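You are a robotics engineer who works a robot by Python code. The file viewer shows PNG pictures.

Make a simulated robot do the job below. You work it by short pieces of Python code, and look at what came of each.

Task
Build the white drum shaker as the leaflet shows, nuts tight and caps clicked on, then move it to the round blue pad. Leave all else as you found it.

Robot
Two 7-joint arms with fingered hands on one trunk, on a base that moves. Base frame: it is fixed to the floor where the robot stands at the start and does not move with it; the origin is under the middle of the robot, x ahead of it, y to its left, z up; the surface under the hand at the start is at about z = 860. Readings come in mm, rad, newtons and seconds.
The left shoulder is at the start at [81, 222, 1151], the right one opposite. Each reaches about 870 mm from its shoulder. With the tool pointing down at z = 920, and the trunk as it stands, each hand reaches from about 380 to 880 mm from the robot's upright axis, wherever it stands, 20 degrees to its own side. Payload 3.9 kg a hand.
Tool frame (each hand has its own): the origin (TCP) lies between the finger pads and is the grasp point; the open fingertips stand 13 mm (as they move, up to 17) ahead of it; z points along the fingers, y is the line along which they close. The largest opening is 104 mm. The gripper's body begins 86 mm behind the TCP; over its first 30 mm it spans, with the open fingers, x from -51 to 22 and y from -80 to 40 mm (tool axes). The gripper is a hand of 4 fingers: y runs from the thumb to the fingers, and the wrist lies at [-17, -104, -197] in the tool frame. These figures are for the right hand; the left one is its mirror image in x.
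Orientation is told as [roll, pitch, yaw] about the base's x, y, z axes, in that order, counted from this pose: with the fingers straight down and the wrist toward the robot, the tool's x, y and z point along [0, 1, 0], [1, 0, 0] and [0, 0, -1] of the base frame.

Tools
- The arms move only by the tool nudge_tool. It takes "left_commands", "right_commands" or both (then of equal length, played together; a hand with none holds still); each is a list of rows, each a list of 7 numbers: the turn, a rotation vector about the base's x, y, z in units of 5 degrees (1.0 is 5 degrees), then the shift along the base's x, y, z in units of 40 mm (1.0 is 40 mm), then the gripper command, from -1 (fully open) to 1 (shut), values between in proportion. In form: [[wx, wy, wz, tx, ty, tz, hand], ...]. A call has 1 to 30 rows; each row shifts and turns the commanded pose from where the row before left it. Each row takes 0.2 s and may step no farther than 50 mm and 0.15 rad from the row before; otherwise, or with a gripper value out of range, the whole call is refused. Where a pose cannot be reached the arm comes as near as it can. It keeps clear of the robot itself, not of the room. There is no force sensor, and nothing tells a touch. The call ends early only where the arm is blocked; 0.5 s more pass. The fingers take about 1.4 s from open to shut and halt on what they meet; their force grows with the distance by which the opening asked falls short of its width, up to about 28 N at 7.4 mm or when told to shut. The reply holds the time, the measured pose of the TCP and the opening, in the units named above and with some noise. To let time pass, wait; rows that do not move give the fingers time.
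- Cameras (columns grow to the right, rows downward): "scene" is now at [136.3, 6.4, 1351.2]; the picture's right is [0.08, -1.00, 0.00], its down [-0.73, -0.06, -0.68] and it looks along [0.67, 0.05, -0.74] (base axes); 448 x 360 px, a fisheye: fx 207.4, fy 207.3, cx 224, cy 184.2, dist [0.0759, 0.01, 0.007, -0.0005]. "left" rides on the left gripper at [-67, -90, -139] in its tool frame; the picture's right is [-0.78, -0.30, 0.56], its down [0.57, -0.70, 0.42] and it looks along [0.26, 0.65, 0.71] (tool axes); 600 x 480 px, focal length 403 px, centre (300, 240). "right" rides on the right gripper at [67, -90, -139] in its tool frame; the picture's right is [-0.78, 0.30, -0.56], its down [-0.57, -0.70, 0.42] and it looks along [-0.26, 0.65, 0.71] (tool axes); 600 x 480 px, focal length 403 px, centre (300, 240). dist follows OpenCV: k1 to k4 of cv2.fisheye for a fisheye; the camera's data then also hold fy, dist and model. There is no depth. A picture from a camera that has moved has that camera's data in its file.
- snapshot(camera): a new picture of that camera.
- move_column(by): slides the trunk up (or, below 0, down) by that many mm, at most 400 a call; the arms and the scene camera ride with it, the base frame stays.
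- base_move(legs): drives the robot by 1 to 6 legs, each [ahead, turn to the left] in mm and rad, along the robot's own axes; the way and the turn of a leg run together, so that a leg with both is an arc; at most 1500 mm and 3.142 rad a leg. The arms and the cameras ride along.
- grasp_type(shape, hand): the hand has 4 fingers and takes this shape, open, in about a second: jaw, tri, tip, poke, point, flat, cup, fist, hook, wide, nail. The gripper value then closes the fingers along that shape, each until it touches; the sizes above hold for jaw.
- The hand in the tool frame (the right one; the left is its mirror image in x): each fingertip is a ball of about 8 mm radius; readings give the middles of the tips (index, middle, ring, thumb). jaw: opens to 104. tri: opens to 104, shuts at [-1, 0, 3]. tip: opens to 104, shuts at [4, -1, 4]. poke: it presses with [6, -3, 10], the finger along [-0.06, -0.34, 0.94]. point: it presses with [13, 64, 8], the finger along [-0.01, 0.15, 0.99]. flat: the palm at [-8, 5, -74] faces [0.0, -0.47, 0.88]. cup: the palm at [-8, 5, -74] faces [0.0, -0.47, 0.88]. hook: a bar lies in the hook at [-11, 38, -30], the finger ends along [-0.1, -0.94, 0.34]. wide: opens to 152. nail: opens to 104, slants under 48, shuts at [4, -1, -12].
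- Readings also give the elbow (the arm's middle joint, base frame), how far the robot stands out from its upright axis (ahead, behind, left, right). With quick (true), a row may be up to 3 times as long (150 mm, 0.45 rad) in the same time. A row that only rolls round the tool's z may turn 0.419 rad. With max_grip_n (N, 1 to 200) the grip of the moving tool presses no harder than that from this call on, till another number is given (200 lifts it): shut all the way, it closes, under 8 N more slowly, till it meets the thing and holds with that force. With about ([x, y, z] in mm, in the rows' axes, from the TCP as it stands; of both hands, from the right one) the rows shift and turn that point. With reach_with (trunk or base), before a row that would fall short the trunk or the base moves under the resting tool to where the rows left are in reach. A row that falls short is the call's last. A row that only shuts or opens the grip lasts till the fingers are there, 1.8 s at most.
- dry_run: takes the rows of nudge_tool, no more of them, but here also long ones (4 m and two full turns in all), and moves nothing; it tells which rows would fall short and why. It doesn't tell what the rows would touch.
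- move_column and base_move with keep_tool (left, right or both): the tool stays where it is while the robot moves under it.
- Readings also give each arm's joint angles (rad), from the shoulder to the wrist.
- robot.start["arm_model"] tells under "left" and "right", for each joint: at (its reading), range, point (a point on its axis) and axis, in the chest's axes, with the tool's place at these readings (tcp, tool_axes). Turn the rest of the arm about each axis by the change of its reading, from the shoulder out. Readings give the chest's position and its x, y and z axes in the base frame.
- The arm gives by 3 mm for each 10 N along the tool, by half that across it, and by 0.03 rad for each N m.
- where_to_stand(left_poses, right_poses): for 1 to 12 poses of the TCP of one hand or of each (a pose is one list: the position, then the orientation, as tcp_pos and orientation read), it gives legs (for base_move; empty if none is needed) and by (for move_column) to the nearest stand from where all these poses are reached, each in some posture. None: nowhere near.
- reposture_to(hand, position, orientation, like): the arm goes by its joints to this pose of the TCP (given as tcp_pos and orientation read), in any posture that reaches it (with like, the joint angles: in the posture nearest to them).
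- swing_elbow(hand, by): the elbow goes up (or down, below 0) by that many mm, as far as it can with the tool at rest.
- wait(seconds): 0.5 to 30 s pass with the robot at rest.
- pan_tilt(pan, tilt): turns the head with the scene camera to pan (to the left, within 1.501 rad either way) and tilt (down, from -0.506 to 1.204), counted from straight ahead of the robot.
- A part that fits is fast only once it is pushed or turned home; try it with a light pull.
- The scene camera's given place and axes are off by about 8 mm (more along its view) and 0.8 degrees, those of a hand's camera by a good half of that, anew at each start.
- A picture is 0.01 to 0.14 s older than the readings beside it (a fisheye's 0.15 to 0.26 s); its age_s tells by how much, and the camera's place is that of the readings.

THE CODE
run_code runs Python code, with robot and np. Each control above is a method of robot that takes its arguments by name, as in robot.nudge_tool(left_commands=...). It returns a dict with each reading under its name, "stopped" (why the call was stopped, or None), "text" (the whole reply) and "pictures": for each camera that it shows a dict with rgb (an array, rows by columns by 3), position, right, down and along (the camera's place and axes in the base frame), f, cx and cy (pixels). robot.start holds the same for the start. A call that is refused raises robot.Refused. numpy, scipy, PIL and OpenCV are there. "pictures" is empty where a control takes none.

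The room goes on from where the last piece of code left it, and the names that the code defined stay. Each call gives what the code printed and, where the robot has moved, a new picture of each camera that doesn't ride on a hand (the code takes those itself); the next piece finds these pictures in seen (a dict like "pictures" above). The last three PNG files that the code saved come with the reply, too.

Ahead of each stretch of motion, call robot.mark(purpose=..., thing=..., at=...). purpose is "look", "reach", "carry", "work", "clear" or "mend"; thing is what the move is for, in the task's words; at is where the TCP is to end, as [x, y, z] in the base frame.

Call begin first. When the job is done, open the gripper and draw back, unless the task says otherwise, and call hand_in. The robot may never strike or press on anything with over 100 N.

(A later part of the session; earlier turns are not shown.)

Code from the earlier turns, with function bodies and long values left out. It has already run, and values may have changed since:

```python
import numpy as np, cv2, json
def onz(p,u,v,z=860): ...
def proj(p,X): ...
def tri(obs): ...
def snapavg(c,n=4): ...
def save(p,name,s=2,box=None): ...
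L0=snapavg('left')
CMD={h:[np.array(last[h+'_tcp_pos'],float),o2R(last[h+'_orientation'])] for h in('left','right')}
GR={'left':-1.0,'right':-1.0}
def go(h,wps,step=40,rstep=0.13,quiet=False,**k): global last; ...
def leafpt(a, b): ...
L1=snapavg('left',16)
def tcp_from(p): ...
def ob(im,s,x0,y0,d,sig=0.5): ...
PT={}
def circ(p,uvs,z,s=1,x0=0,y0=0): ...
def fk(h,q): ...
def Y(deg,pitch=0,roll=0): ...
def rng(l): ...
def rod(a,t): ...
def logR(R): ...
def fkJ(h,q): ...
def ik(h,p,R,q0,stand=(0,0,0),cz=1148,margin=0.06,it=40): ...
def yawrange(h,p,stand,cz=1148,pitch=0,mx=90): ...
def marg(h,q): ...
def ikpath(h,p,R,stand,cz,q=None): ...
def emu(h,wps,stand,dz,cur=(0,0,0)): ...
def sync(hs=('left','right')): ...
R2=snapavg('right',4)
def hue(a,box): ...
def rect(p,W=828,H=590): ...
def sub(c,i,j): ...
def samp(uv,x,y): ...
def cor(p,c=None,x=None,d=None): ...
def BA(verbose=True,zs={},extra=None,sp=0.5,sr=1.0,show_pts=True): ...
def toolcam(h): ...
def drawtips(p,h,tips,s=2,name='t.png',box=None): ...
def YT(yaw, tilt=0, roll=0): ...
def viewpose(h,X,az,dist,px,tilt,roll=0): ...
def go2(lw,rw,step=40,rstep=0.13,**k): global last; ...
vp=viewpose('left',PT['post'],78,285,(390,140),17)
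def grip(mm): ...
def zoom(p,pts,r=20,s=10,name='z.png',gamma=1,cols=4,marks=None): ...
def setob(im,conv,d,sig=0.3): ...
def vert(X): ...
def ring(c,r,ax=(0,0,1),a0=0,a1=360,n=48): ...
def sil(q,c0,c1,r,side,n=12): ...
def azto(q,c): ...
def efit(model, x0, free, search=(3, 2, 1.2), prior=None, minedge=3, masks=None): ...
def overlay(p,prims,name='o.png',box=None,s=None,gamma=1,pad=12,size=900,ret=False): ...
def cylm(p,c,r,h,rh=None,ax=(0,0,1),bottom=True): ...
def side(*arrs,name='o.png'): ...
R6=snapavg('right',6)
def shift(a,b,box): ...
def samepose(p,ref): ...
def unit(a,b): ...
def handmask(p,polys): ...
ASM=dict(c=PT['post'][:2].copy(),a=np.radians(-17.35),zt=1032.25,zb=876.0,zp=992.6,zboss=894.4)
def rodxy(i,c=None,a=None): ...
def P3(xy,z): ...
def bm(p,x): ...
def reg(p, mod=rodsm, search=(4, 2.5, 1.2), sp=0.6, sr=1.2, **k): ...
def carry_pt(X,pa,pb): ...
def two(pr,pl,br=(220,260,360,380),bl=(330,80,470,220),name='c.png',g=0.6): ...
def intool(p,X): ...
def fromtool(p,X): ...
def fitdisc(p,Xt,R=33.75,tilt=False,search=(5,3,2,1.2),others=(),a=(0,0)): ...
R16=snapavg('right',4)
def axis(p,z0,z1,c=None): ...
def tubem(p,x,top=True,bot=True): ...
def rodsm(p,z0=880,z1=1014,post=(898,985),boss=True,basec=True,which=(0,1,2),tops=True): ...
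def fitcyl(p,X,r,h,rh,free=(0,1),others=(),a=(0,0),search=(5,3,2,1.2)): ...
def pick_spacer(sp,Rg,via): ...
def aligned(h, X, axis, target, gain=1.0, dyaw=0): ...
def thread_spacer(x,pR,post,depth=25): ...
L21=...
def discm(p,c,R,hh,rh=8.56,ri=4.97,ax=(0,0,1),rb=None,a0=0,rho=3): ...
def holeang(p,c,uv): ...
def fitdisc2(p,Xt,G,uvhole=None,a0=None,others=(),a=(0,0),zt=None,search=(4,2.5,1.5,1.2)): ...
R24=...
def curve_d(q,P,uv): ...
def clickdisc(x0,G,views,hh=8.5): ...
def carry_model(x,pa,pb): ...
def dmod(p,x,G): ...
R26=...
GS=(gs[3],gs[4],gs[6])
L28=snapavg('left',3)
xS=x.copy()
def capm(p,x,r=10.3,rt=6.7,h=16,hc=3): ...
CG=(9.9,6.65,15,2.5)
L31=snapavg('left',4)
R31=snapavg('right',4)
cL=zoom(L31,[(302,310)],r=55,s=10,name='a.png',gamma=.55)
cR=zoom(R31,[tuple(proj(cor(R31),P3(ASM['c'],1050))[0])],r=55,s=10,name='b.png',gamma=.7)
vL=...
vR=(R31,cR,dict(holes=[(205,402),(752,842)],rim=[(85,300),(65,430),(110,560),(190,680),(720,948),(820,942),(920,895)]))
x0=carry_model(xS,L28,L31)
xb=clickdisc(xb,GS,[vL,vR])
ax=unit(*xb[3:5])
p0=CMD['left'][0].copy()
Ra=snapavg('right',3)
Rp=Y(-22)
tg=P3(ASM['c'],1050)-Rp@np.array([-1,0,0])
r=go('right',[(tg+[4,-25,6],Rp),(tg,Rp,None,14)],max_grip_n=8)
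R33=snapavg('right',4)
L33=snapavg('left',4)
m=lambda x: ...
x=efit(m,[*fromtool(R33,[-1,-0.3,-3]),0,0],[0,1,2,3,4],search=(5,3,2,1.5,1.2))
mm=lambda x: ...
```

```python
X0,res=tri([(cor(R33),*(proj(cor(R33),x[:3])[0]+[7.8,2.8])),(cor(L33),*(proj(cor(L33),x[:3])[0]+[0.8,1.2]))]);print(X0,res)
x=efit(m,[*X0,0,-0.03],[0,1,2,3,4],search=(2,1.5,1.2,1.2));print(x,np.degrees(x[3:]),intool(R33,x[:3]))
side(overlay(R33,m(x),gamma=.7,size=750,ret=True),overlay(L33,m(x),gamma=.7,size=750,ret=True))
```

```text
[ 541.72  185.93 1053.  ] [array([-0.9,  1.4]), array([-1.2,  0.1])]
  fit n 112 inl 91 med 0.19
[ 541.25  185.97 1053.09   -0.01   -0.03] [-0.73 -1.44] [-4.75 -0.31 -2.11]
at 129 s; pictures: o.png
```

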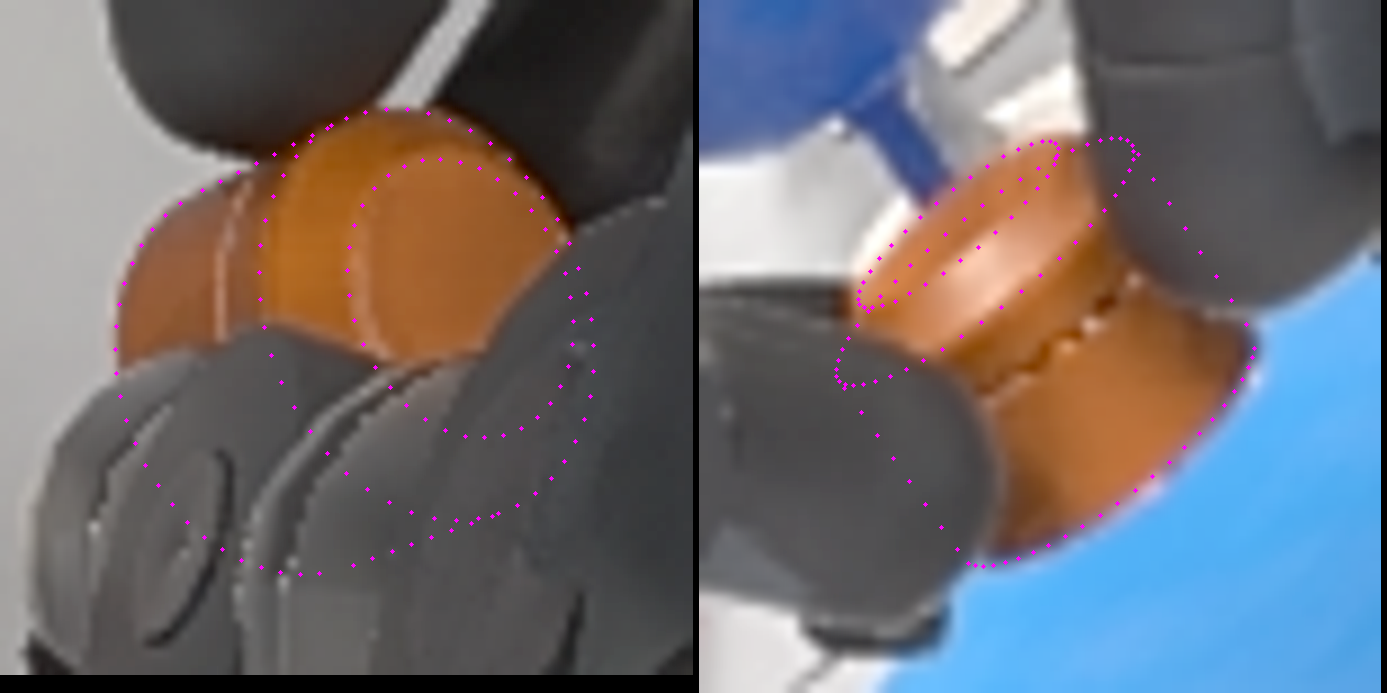

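```python
ax=unit(*x[3:5]);p1,Q1=aligned('right',x[:3]-15*ax,ax,P3(ASM['c'],995.8),0.8)
r=go('right',[(p1,Q1,None,14)])
def capcheck(xp,pp,free=(0,1,2,3,4),search=(2.5,1.5,1.2),lref=None):
    a=snapavg('right',3);l=snapavg('left',3);reg(a,post=None);a['mask']=R6['mask']
    samepose(l,L33);print('left shift',shift(L33,l,(480,200,600,330)))
    m=lambda x:capm(a,x,*CG)+capm(l,x,*CG)
    y=efit(m,carry_model(xp,pp,a),list(free),search=search);b=y[:3]-15*unit(*y[3:5]);print('cap top',y[:3],np.degrees(y[3:]),'bottom',b,'tool',intool(a,y[:3]))
    side(overlay(a,m(y)+axis(a,975,1010),gamma=.7,size=750,ret=True),overlay(l,m(y)+axis(l,970,1010),gamma=.7,size=750,ret=True));return y,b,a,l
y,b,a,l=capcheck(x,R33);e=ASM['c']-b[:2];print(e)
```

```text
right pos [ 543.8  195.4 1007.4] ori [-0.02, 0.005, -0.381] open 13.5 err [-0.43  0.77 -0.19] rerr 0.005
  reg right [ 2.31 -0.11 -0.12 -0.67 -0.72 -1.53] n 154 inl 121
left shift [ 0.28 -0.06]
  fit n 119 inl 83 med 0.26
cap top [ 542.35  189.57 1010.44] [ 1.02 -0.98] bottom [542.08 189.82 995.44] tool [-4.46 -0.28 -2.47]
[0.51 0.09]
at 130 s; pictures: scene, o.png
```

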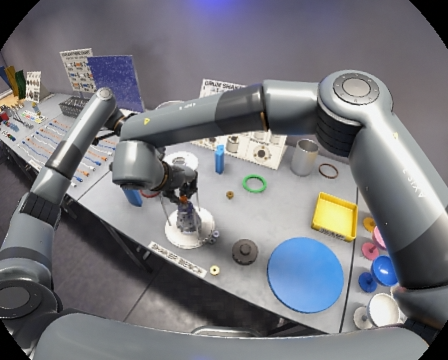

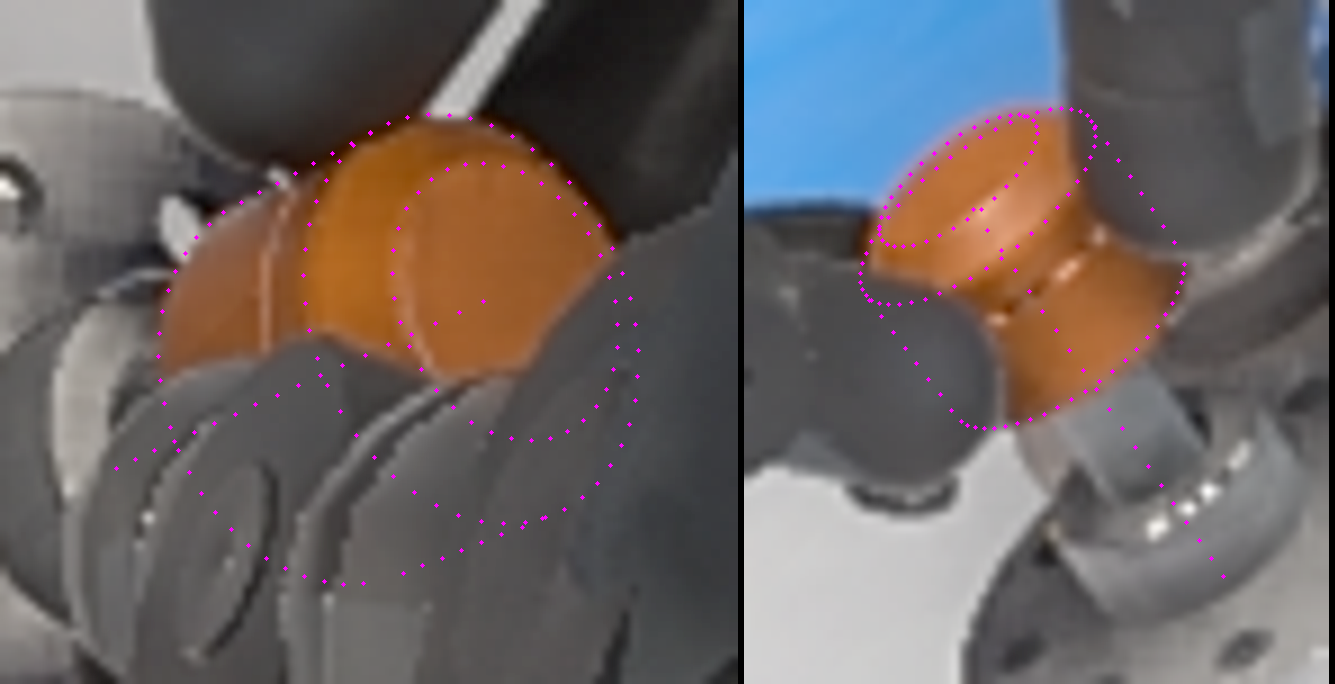

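```python
robot.mark(purpose='work',thing='orange cap',at=[544,195,990])
p0=CMD['right'][0]+[0.4,0.05,0]
r=go('right',[(p0+[0,0,-1],None),(p0+[0,0,-9],None,None,2.7),(p0+[0,0,-17],None,None,2.7)],max_grip_n=8)
print(r['right_fingertips'])
y,b,a,l=capcheck(y,a,search=(4,2.5,1.5,1.2))
```

```text
right pos [544.  195.1 992.2] ori [-0.02, 0.005, -0.381] open 11.8 err [-0.63  0.42  1.61] rerr 0.005
[[7.7, 9.5, 3.1], [-10.9, 12.8, 3.3], [-29.3, -5.4, -64.6], [0.7, -13.5, 1.4]]
  reg right [ 0.81 -0.07  2.21  0.22 -0.05 -0.28] n 148 inl 113
left shift [0.11 0.28]
  fit n 85 inl 53 med 0.34
cap top [542.59 188.94 995.34] [ 0.59 -1.  ] bottom [542.43 189.21 980.34] tool [-5.62  0.03 -2.4 ]
at 132 s; pictures: scene, o.png
```

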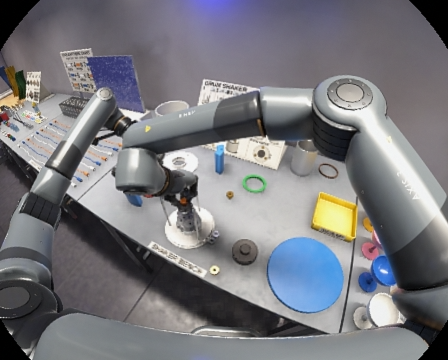

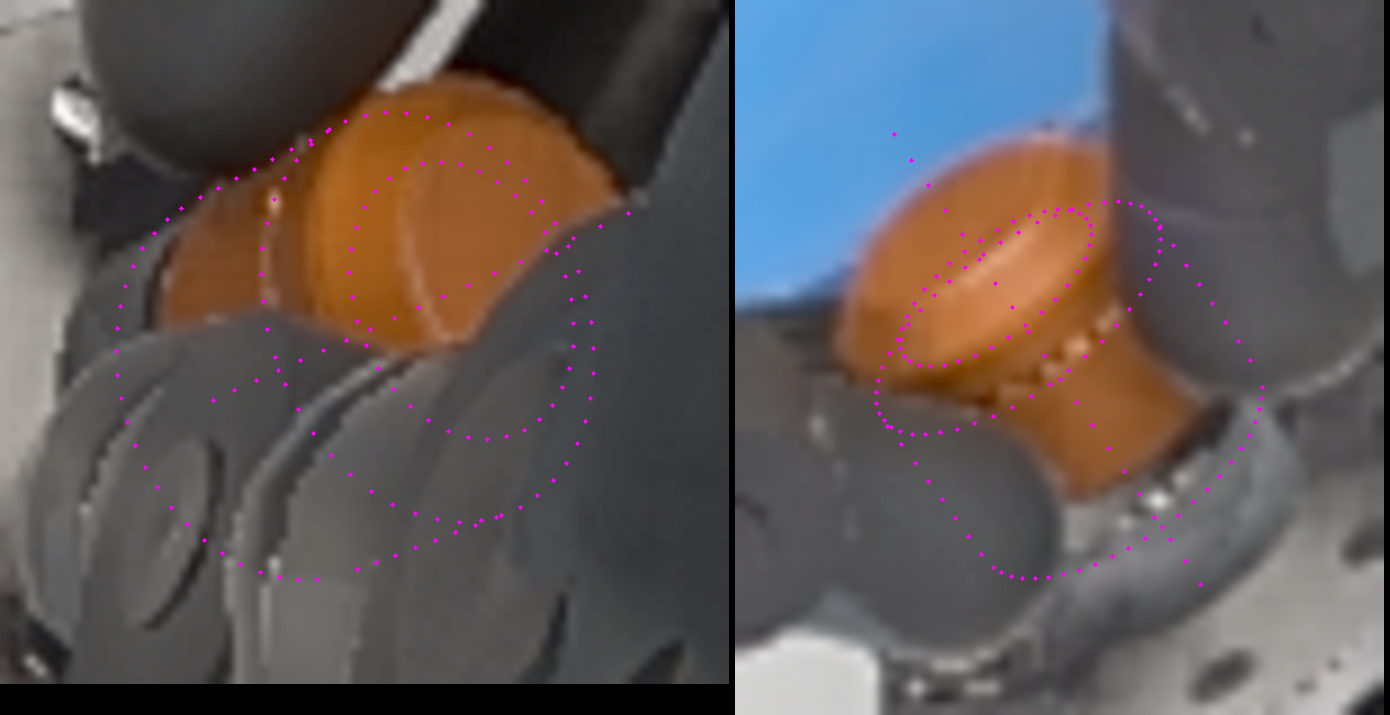

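```python
def capL(l,z0,free=(0,2),search=(3,2,1.2)):
    # cap on the post, seen from the left camera
    m=lambda x:capm(l,x,*CG);y=efit(m,[*ASM['c'],z0,0,0],list(free),search=search);print('cap top',y[:3]);return y,m
p0,Q=CMD['right'];off=np.array([0.8,-0.2,0]) # commanded minus true, from the readings
Q2=Y(-22);tg=P3(ASM['c'],1015)-Q2@np.array([-0.5,0.8,0])+off
r=go('right',[(None,None,grip(27)),(p0+[0,0,12],None),(p0+[0,0,23],None),(tg,Q2),(None,None,1.0)],max_grip_n=200)
print(r['right_fingertips'])
l=snapavg('left',3);samepose(l,L33);yc,m=capL(l,999.5);a=snapavg('right',3)
side(overlay(l,m(yc)+axis(l,970,1020),gamma=.7,size=800,ret=True,pad=30),overlay(a,axis(a,970,1020),gamma=.6,size=800,ret=True,pad=40))
```

```text
right pos [ 542.6  190.5 1015.2] ori [-0.007, 0.002, -0.38] open 0.2 err [-0.24  0.03  0.2 ] rerr 0.008
[[7.1, 5.3, 3.2], [-11.2, 4.4, 4.3], [-29.7, -6.6, -53.4], [-0.2, -7.8, 3.0]]
  fit n 100 inl 69 med 0.30
cap top [ 542.09  189.91 1000.72]
at 136 s; pictures: scene, o.png
```

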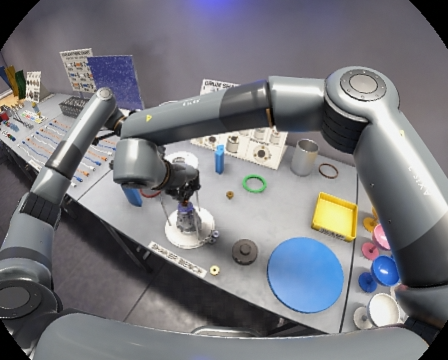

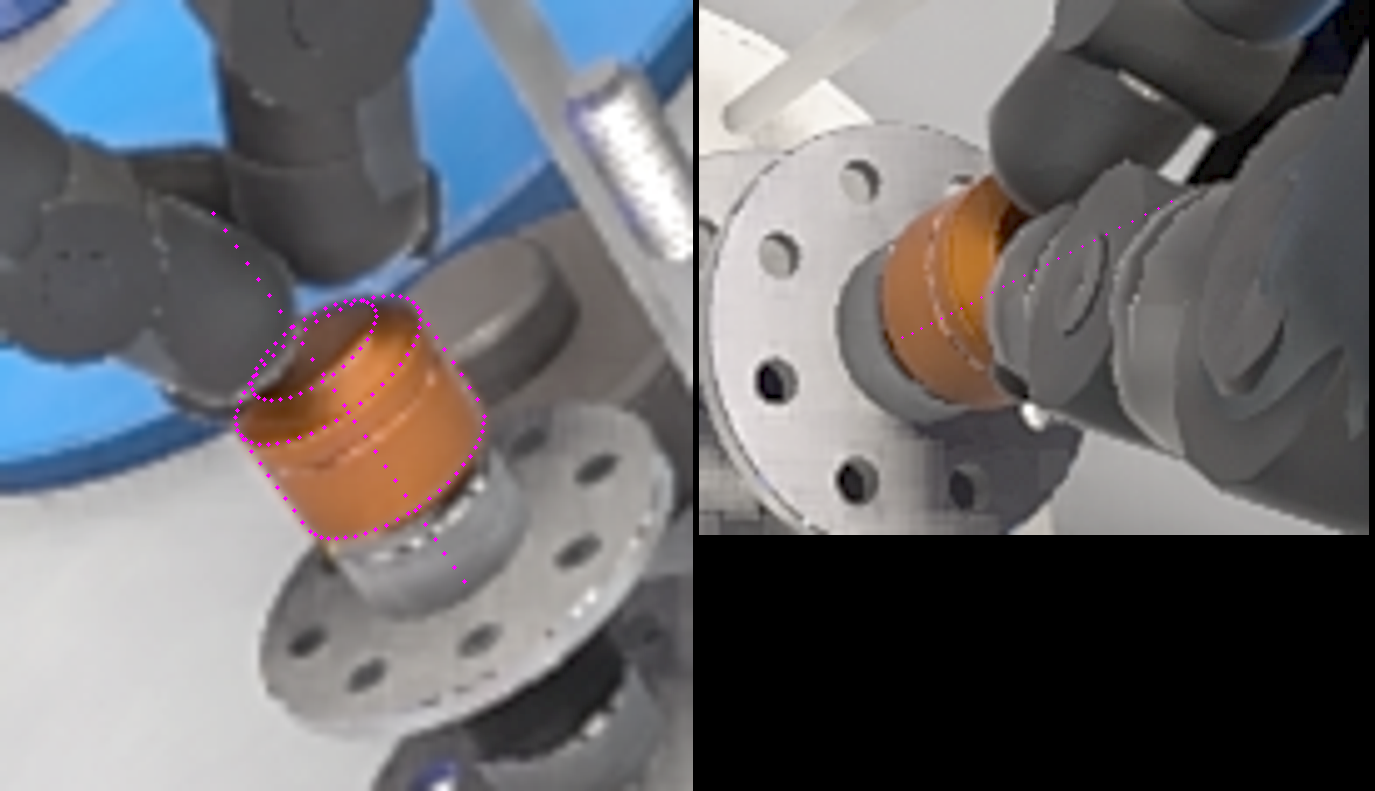

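```python
p0=CMD['right'][0].copy()
r=go('right',[([p0[0],p0[1],1001],None,None,2.8)]);print(r['right_fingertips'])
l=snapavg('left',3);samepose(l,L33);print(shift(L33,l,(480,200,600,330)));yc,m=capL(l,997,search=(5,3,2,1.2));a=snapavg('right',3)
side(overlay(l,m(yc)+axis(l,970,1020),gamma=.7,size=800,ret=True,pad=30),overlay(a,axis(a,970,1020),gamma=.6,size=800,ret=True,pad=40))
```

```text
right pos [ 542.4  190.8 1010.8] ori [0.006, -0.002, -0.382] open 0.2 err [-0.44  0.33  9.8 ] rerr 0.007
[[7.1, 5.3, 3.2], [-11.3, 1.6, 3.1], [-30.1, -6.1, -60.2], [-0.3, -2.9, 1.1]]
[-0.48  2.58]
  fit n 78 inl 46 med 0.40
cap top [543.8  189.91 996.67]
at 137 s; pictures: scene, o.png
```

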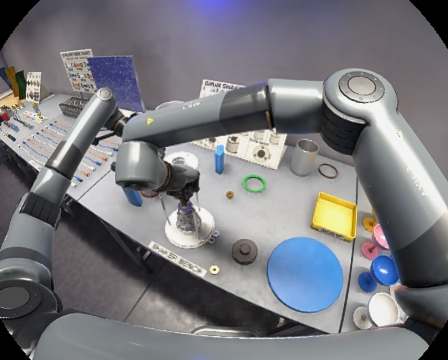

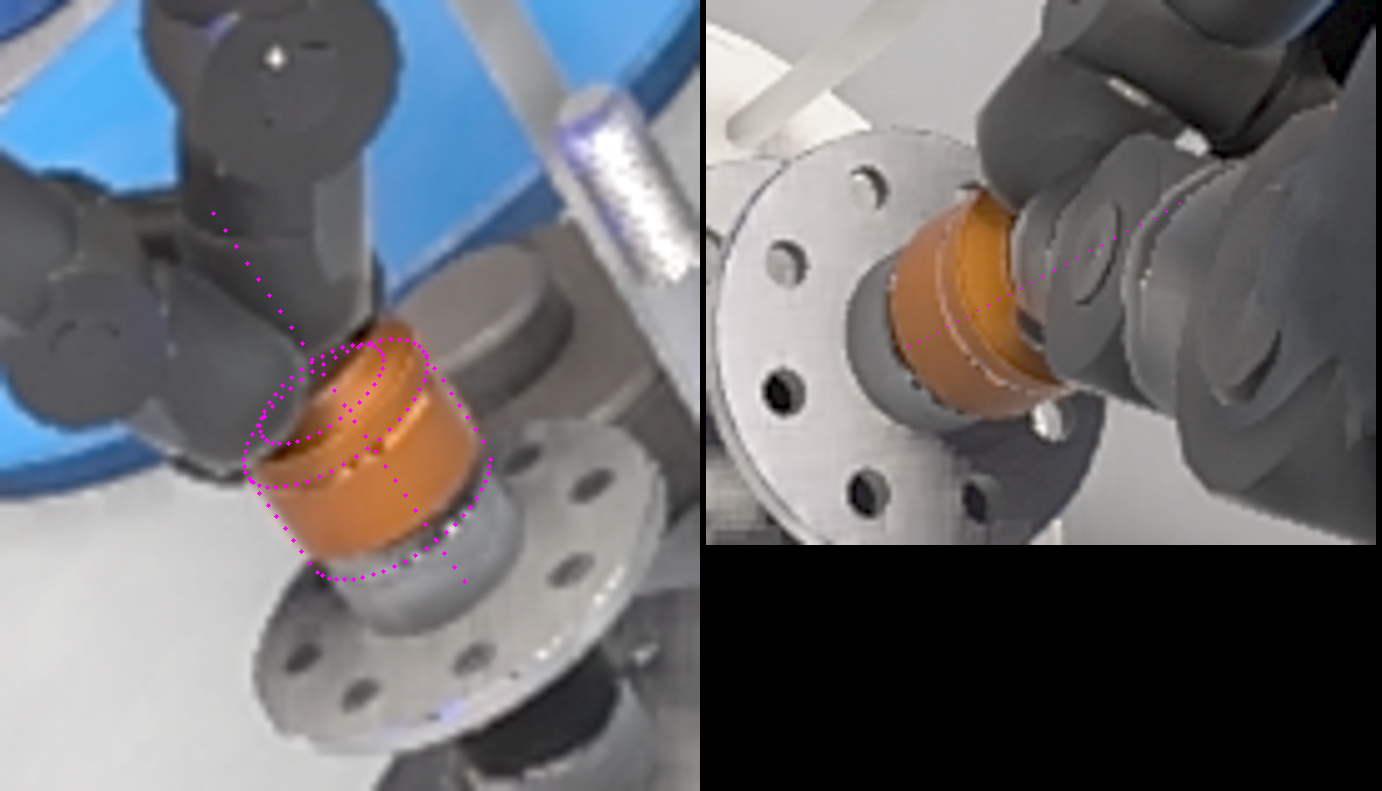

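```python
r=go('right',[([p0[0],p0[1],1016],None,None,5)])
l=snapavg('left',3);reg(l,post=None);yc,m=capL(l,1000.5)
TL,TR,BL,BR=[PT[k] for k in('TL','TR','BL','BR')]
def rectc(p,a0,a1,b0,b1,s=9):
    W=int((a1-a0)*420*s);H=int((b1-b0)*297*s)
    a,b=np.meshgrid(a0+(a1-a0)*(np.arange(W)+.5)/W,b0+(b1-b0)*(np.arange(H)+.5)/H)
    uv=proj(cor(p),leafpt(a.reshape(-1,1),b.reshape(-1,1))).reshape(H,W,2).astype(np.float32)
    return cv2.remap(p['rgb'],uv[...,0]-.5,uv[...,1]-.5,cv2.INTER_LANCZOS4)
side(rectc(L1,0.8,0.99,0.14,0.43),rectc(R2,0.8,0.99,0.14,0.43),name='a.png')
side(rectc(L1,0.64,0.83,0.14,0.43),rectc(R2,0.64,0.83,0.14,0.43),name='b.png')
```

```text
right pos [ 542.1  190.9 1014.6] ori [-0.004, -0.002, -0.381] open 0.2 err [-0.74  0.43 -1.4 ] rerr 0.005
  reg left [ 0.25 -0.59 -1.05  4.17 -0.46 -0.83] n 155 inl 125
  fit n 108 inl 75 med 0.30
cap top [ 542.12  189.91 1001.14]
at 138 s; pictures: scene, a.png, b.png
```

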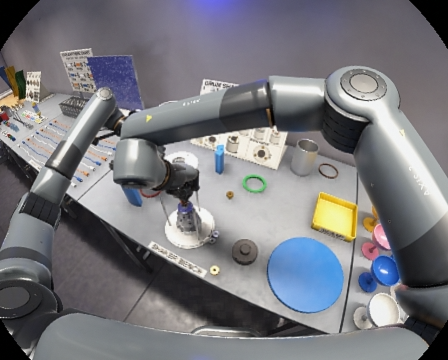

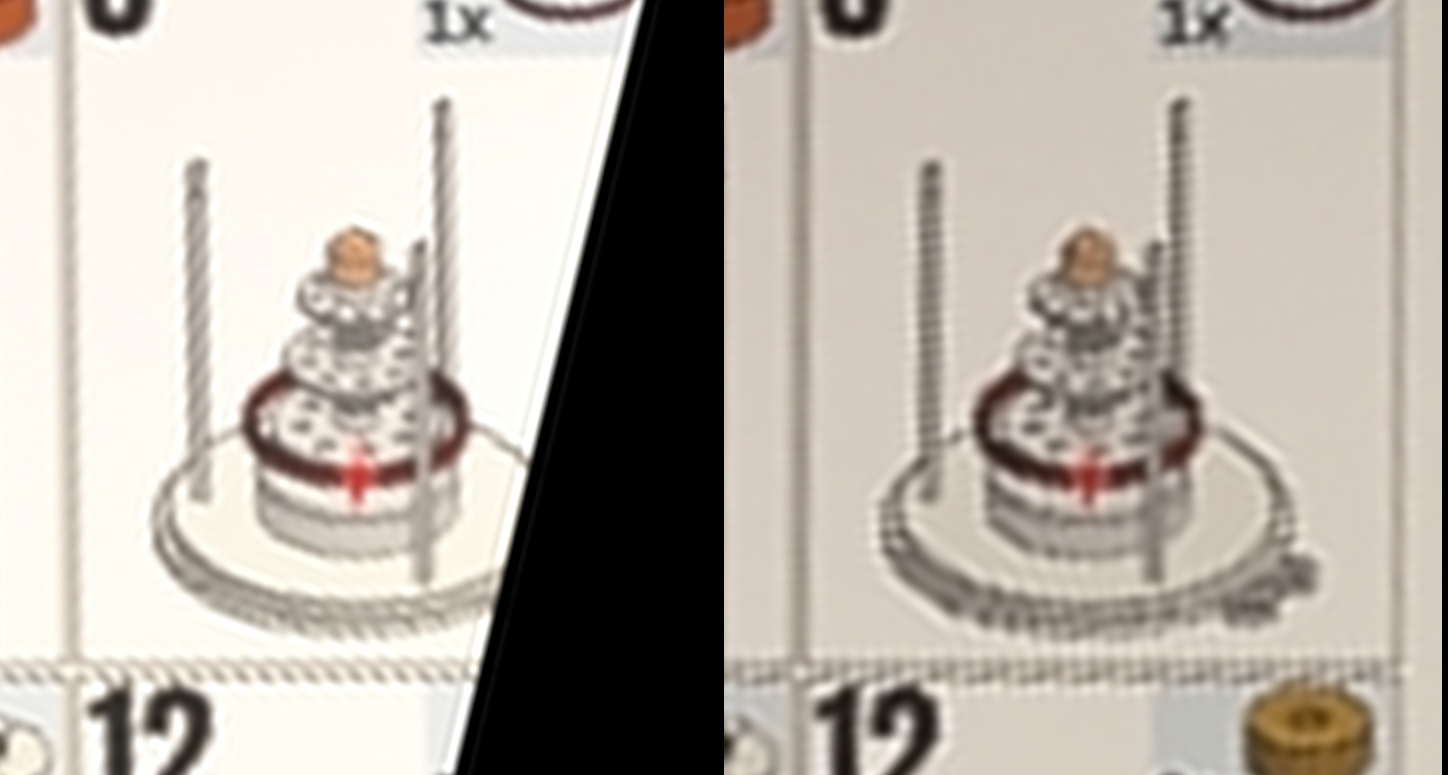

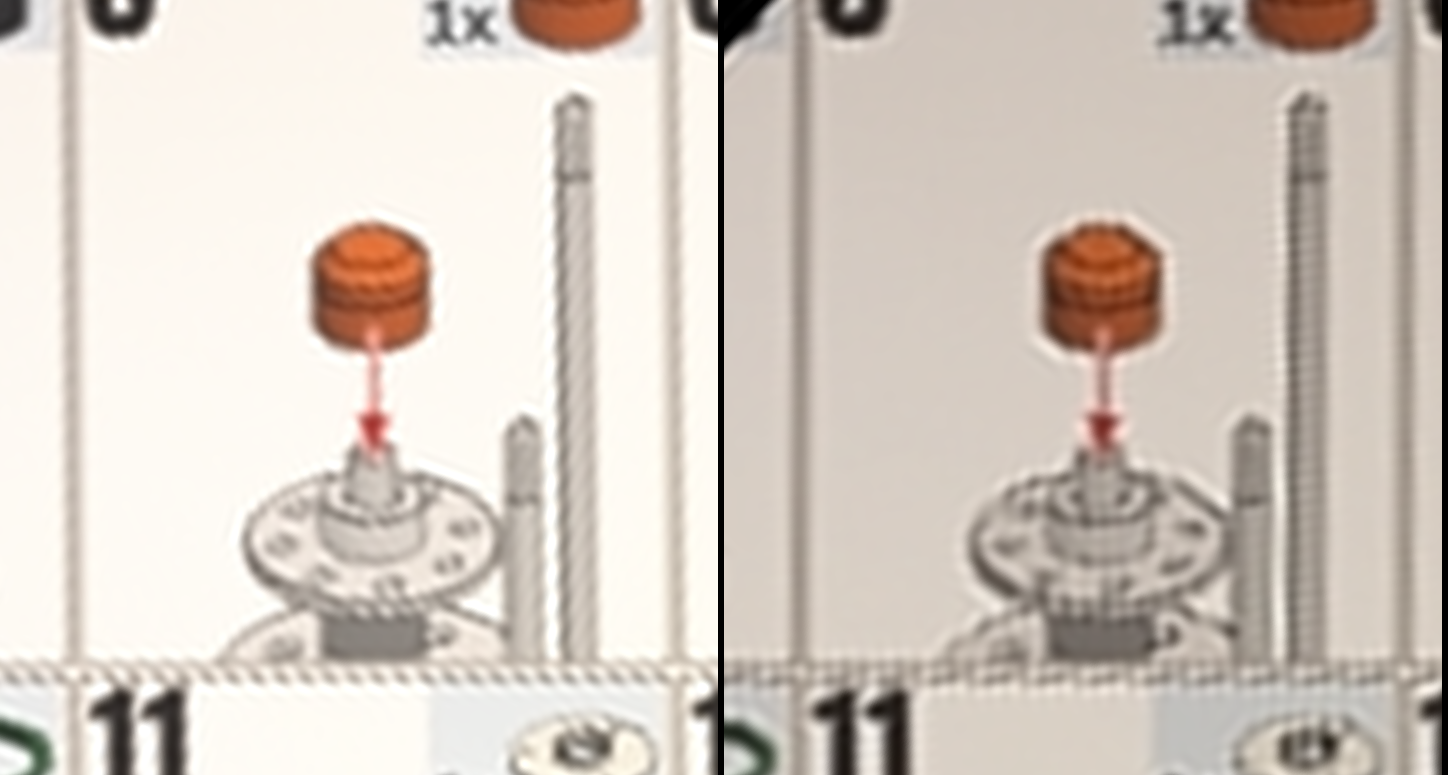

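```python
p0=CMD['right'][0].copy()
r=go('right',[(None,None,grip(29)),([p0[0],p0[1],997.5],None,None,7),(None,None,1.0)],max_grip_n=3);print(r['right_fingertips'])
l1=snapavg('left',3)
r=go('right',[([p0[0],p0[1],1002.5],None,None,2.5)]);print(r['right_fingertips'])
l2=snapavg('left',3);reg(l2,post=None);yc,m=capL(l2,1001)
two(l1,l2,(350,90,440,180),(350,90,440,180),g=.7)
```

```text
right pos [542.7 190.8 997.1] ori [-0.004, -0.002, -0.381] open 13.5 err [-0.14  0.33 -0.4 ] rerr 0.005
[[7.7, 14.0, 4.1], [-11.0, 13.6, 3.4], [-29.3, -7.0, -53.9], [0.4, -17.5, 2.9]]
right pos [ 543.2  190.8 1001.4] ori [-0.004, -0.002, -0.381] open 13.5 err [ 0.36  0.33 -1.1 ] rerr 0.005
[[7.6, 12.7, 4.5], [-11.0, 13.6, 3.4], [-30.7, -6.3, -59.2], [0.4, -17.5, 2.9]]
  reg left [-0.21  0.11 -1.37  5.67 -0.27 -0.38] n 152 inl 112
  fit n 85 inl 55 med 0.41
cap top [ 542.05  189.91 1001.63]
at 142 s; pictures: scene, c.png
```

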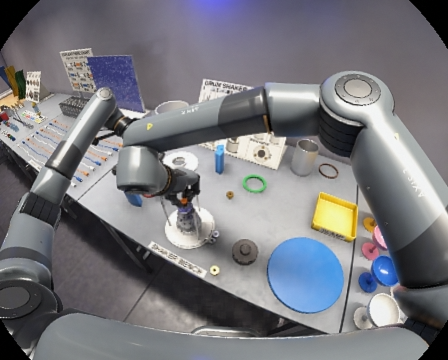

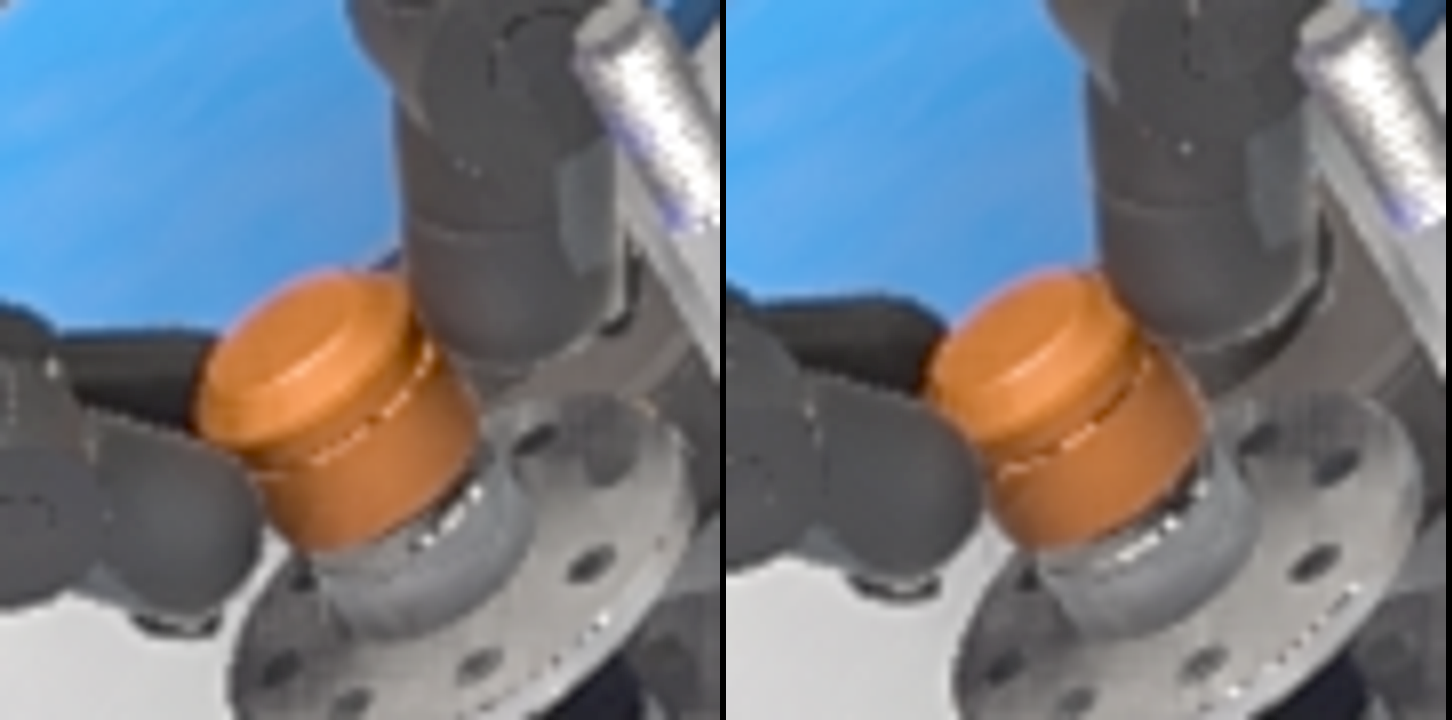

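```python
p0=CMD['right'][0].copy()
robot.mark(purpose='clear',thing='orange cap',at=[p0[0],p0[1],1058])
r=go('right',[(None,None,grip(29)),(p0+[0,0,20],None,None,10),([p0[0],p0[1],1058],None,None,30)],quiet=True,max_grip_n=8)
samepose(R26,R24)
def ringm(p,c,Ro,Ri,h,ax=(0,0,1),inner=True):
    a=np.array(ax,float)/np.linalg.norm(ax);c=np.array(c,float);q=cor(p);az=azto(q,c)
    o=[(p,*ring(c,Ro,a,n=90)),(p,*ring(c,Ri,a,n=90)),(p,*ring(c-h*a,Ro,a,az-70,az+70,30))]
    if inner:o.append((p,*ring(c-h*a,Ri,a,az+115,az+245,30)))
    return o
m=lambda x:sum([ringm(p,x[:3],x[3],x[4],x[5]) for p in(L0,L21,R16,R26)],[])
xr=efit(m,[680,382,867.5,45.5,41,5],list(range(6)),search=(3,2,1.2,1.2));print(xr)
side(overlay(L21,m(xr),size=800,ret=True),overlay(R16,m(xr),size=700,ret=True,gamma=.7),name='a.png');side(overlay(L0,m(xr),size=700,ret=True),overlay(R26,m(xr),size=700,ret=True),name='b.png')
```

```text
fit n 691 inl 615 med 0.20
[678.47 382.47 869.25  44.49  40.28   6.34]
at 145 s; pictures: scene, a.png, b.png
```

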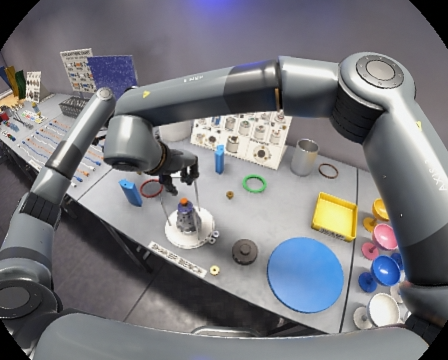

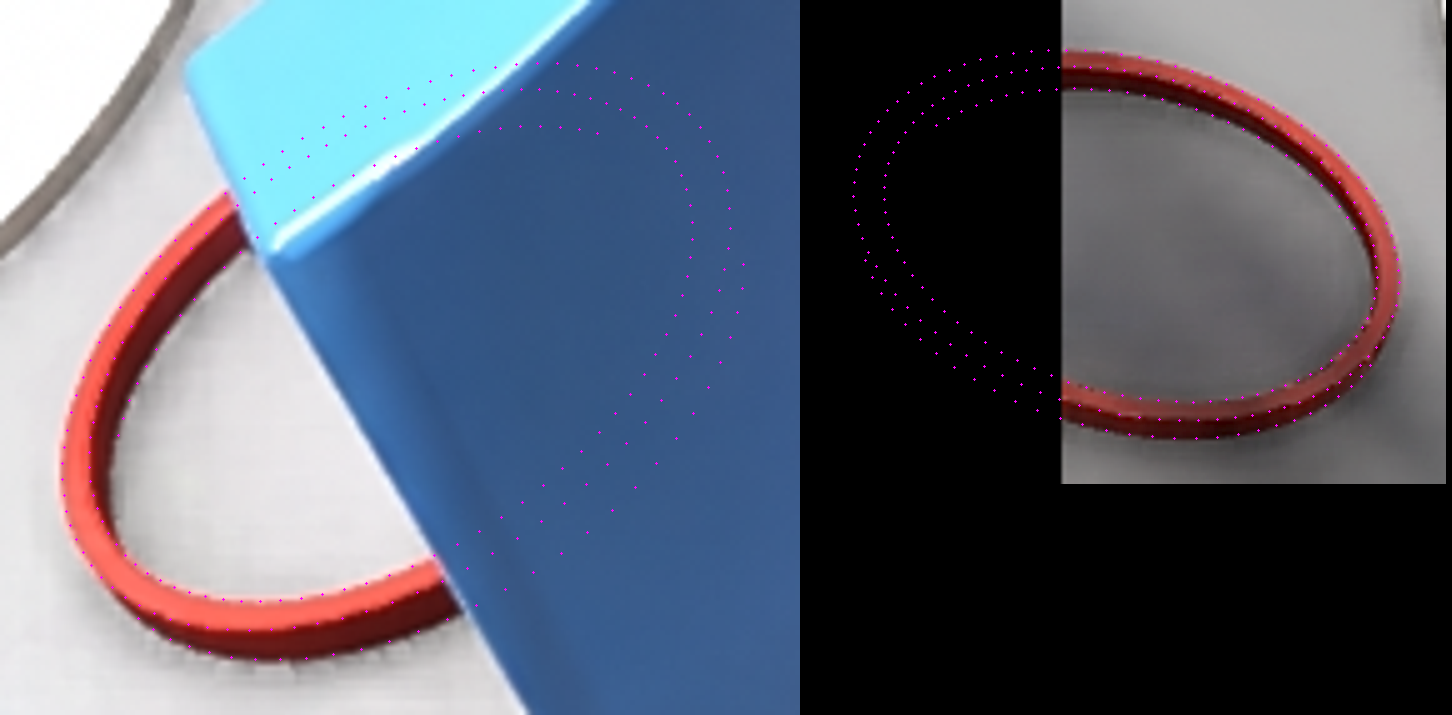

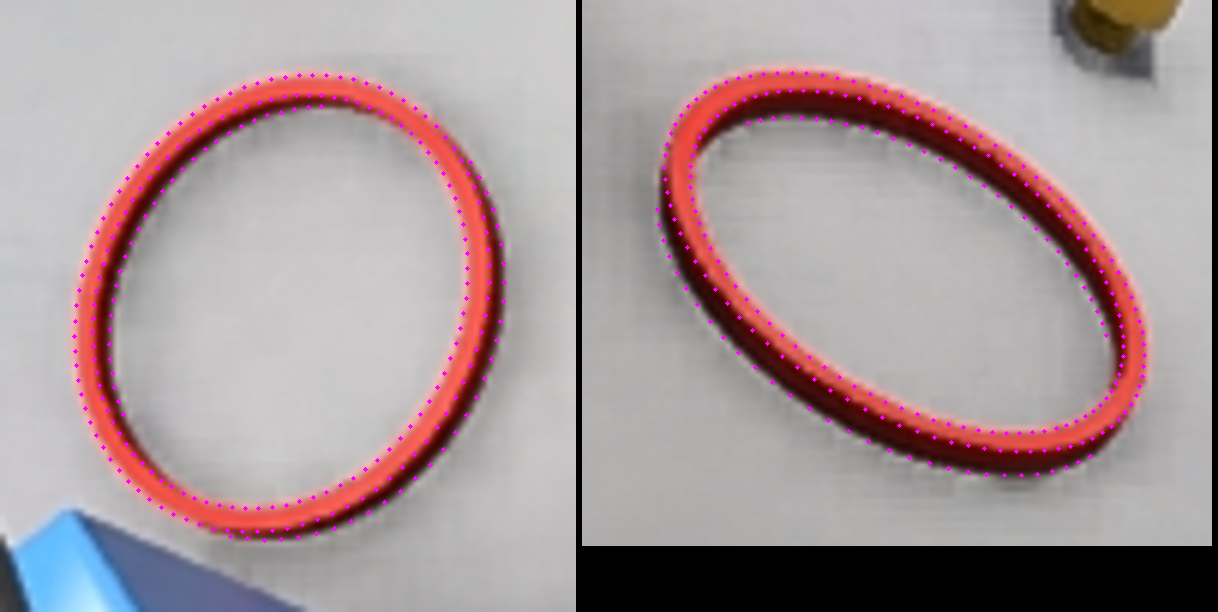

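```python
q=cor(L21);print([onz(q,u/2,v/2,z) for u,v,z in[(908,432,862.5),(1094,218,862.5),(745,157,962.5),(714,80,962.5)]])
q=cor(R26);print([onz(q,u/2,v/2,862.5) for u,v in[(141,66),(193,66),(128,30)]])
Rg=Y(-104);tg=P3(xr[:2],900)-Rg@np.array([0,0,0])+[0,0.5,2]
lw=[(tg+[-8,-15,70],Rg,grip(102)),(tg,None,None,25)];rw=[((575,110,1062),None),((850,-175,1045),Y(-30),-1)]
t=go2(lw,rw,dry=True);print(t)
if t.startswith('every'):
    robot.mark(purpose='reach',thing='red ring',at=[tg[0],tg[1],872])
    r=robot.grasp_type(shape='tri',hand='left');last=r;GR['left']=-1
    r=go2(lw,rw);L34=snapavg('left',3);R34=snapavg('right',3);print(r['left_fingertips'],tcp_from(L34)[0])
    m=lambda x:ringm(L34,x[:3],44.5,40.3,6.3);x=efit(m,[*xr[:2],869],[0,1,2],search=(5,3,2,1.2));print(x,intool(L34,x))
    overlay(L34,m(x),pad=60,size=1100);save(R34,'r.png',2)
```

```text
[array([609.98, 454.34, 862.5 ]), array([588.48, 387.46, 862.5 ]), array([608.37, 456.5 , 962.5 ]), array([624.43, 438.47, 962.5 ])]
[array([588.79, 388.73, 862.5 ]), array([614.73, 395.02, 862.5 ]), array([588.36, 412.11, 862.5 ])]
every row is in reach
left fingertips at the last pose, as now bent (base frame): [[665.0, 367.0, 910.0], [690.0, 383.0, 945.0], [709.0, 382.0, 953.0], [682.0, 403.0, 912.0]]
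right fingertips at the last pose, as now bent (base frame): [[874.0, -178.0, 1041.0], [864.0, -195.0, 1041.0], [829.0, -197.0, 1099.0], [830.0, -163.0, 1042.0]]
left pos [677.2 383.5 899.5] ori [-0.004, 0.003, -1.812] open 92.2 err [-1.27  0.53 -2.5 ] rerr 0.006
right pos [ 849.2 -175.7 1043.7] ori [-0.002, 0.003, -0.523] open 100.5 err [-0.8 -0.7 -1.3] rerr 0.004
[[-11.9, 57.6, 3.8], [10.8, 58.2, 4.1], [30.1, -6.8, -54.1], [0.8, -58.7, 0.9]] [679.14 383.09 898.23]
  fit n 168 inl 140 med 0.20
[679.28 382.65 866.91] [ 0.35  0.51 31.32]
o.png (195, 186, 486, 495) 3
at 150 s; pictures: scene, o.png, r.png
```

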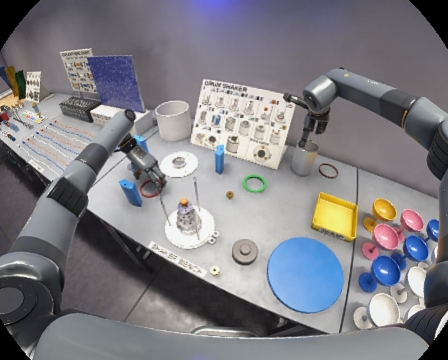

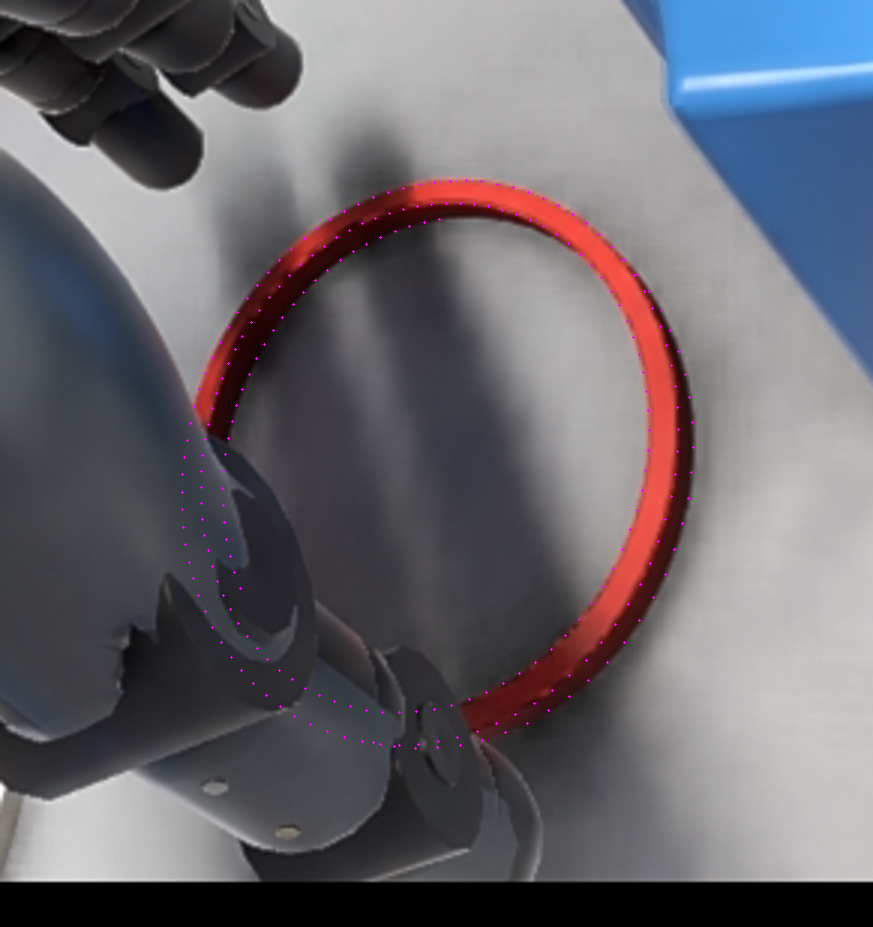

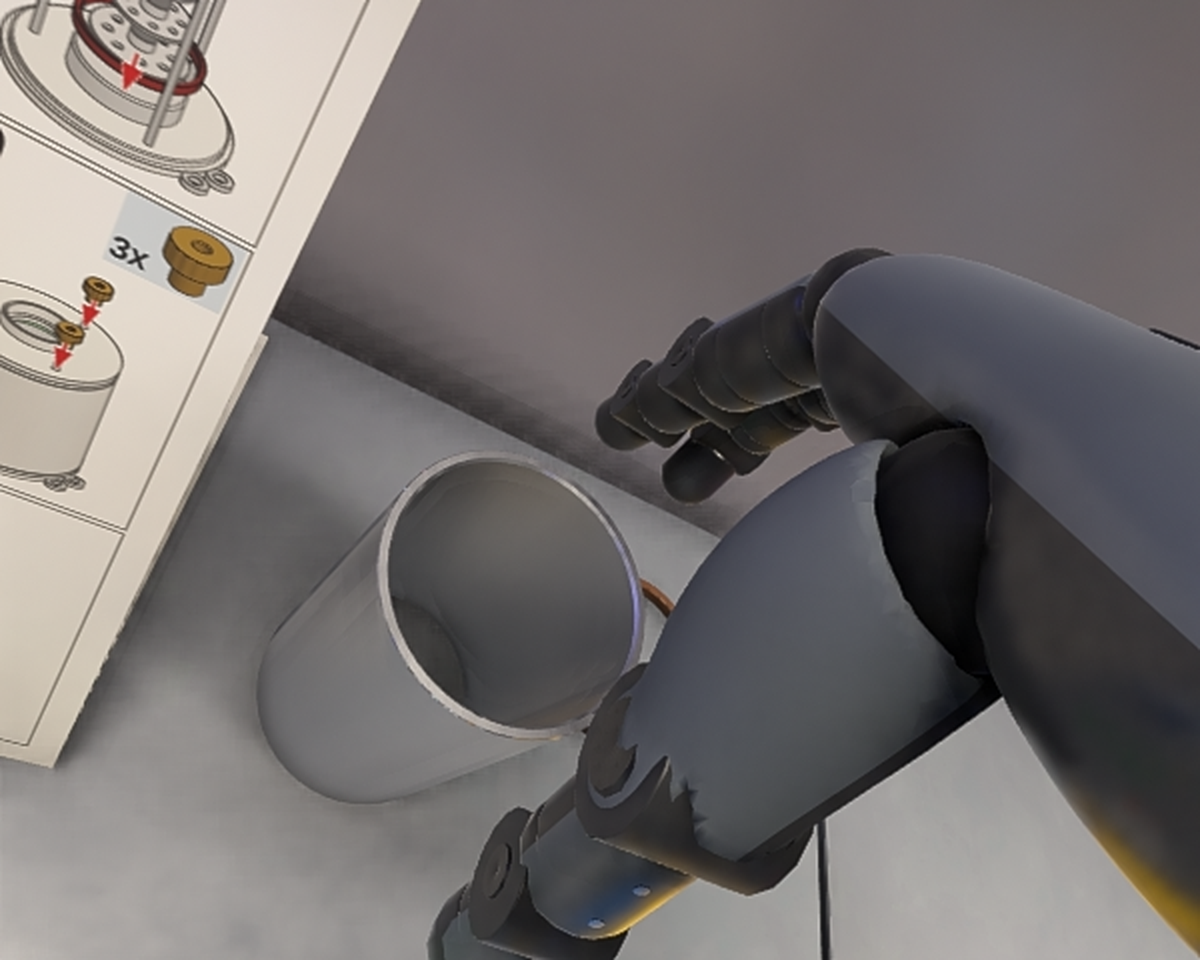

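```python
p0=CMD['left'][0].copy();Rg=YT(-104,1.3);d=Y(-104)@np.array([0.3,0.5,0])
r=go('left',[(p0+d+[0,0,-18],Rg,grip(100),9),(p0+d+[0,0,-29],None,None,5.5)]);print(r['left_fingertips'])
La=snapavg('left',3);m=lambda x:ringm(La,x[:3],44.5,40.3,6.3);x=efit(m,fromtool(La,[0,0,3.4]),[0,1,2],search=(5,3,2,1.2));print(x,intool(La,x))
r=go('left',[(None,None,1.0)],max_grip_n=3);print(r['left_fingertips'])
Lb=snapavg('left',3)
two(La,Lb,(150,150,480,480),(150,150,480,480),g=.8)
```

```text
left pos [678.8 381.4 871.2] ori [-0.004, -0.02, -1.813] open 98.6 err [ 0.16 -1.01 -1.8 ] rerr 0.005
[[-11.7, 56.6, 3.8], [10.8, 58.2, 4.1], [30.1, -6.8, -54.1], [-0.6, -58.9, 2.1]]
  fit n 139 inl 111 med 0.30
[679.4  382.39 868.36] [-0.56 -0.62  3.7 ]
left pos [680.8 380.5 871.8] ori [0.001, -0.023, -1.811] open 93.9 err [ 2.16 -1.91 -1.2 ] rerr 0.004
[[-11.4, 49.2, 6.3], [10.7, 50.7, 4.1], [30.1, -6.8, -54.1], [0.2, -53.5, 2.3]]
at 154 s; pictures: scene, c.png
```

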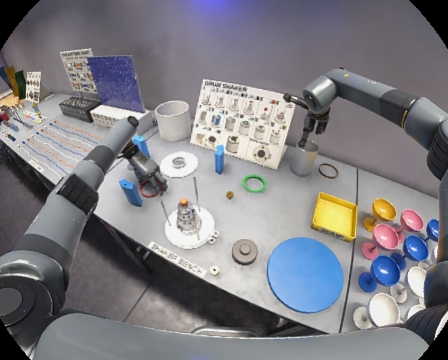

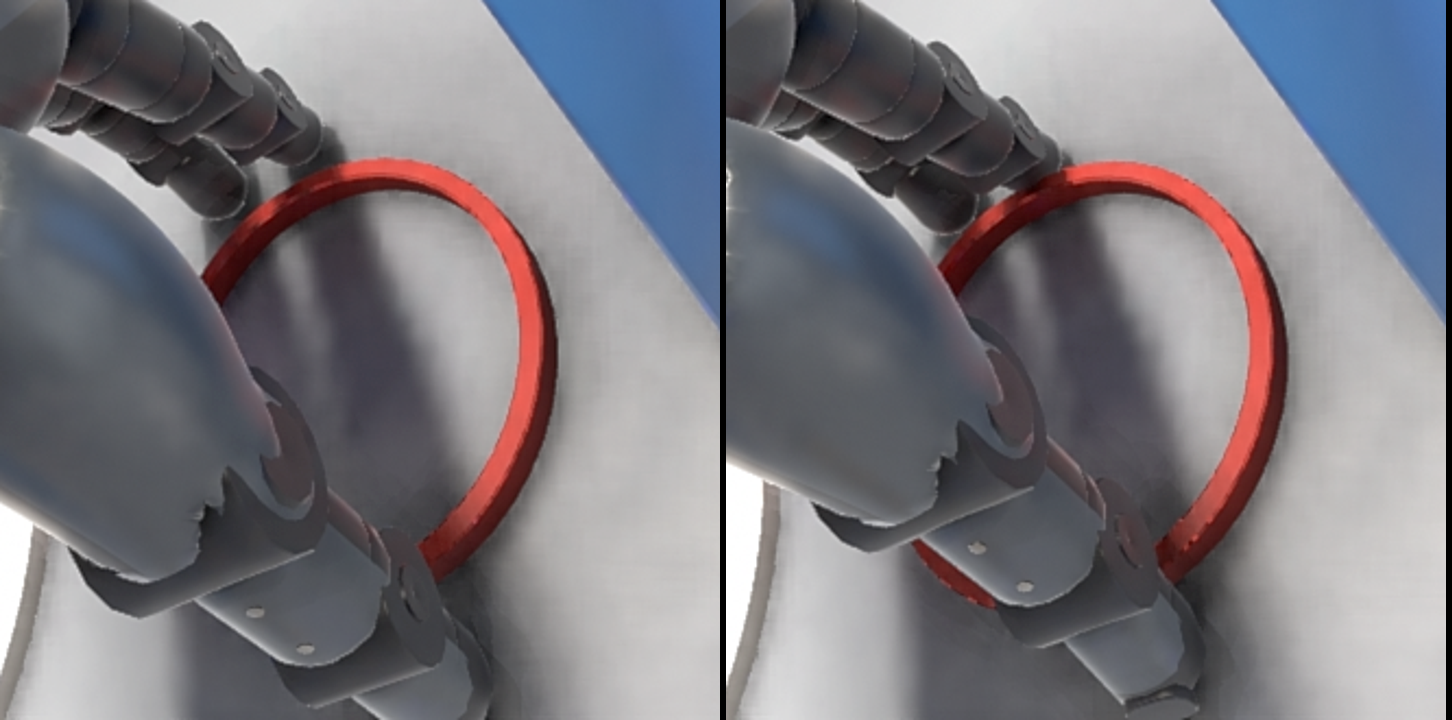

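```python
robot.mark(purpose='carry',thing='red ring',at=[543,190,960])
p0=CMD['left'][0].copy()
r=go('left',[(p0+[0,0,0.5],None),(p0+[0,0,3],None,None,1.3),(p0+[0,0,14],None,None,4)]);print(r['left_fingertips'])
Lc=snapavg('left',3)
m=lambda x:ringm(Lc,x[:3],44.5,40.3,6.3,unit(x[3],x[4]));x=efit(m,[*fromtool(Lc,[0,0,4]),0,0],[0,1,2,3,4],search=(5,3,2,1.2));print(x,np.degrees(x[3:]),intool(Lc,x[:3]))
overlay(Lc,m(x),pad=50,size=1200,gamma=.8)
```

```text
left pos [678.5 382.1 884.2] ori [-0.003, -0.018, -1.811] open 87.7 err [-0.14 -0.31 -2.8 ] rerr 0.007
[[-11.4, 49.2, 6.3], [10.9, 46.8, 4.1], [30.8, -7.4, -59.1], [0.5, -53.2, 3.1]]
  fit n 90 inl 72 med 0.29
[680.35 382.09 880.86  -0.04  -0.06] [-2.49 -3.4 ] [-0.24 -0.06  4.54]
o.png (170, 176, 454, 481) 3
at 155 s; pictures: scene, o.png
```

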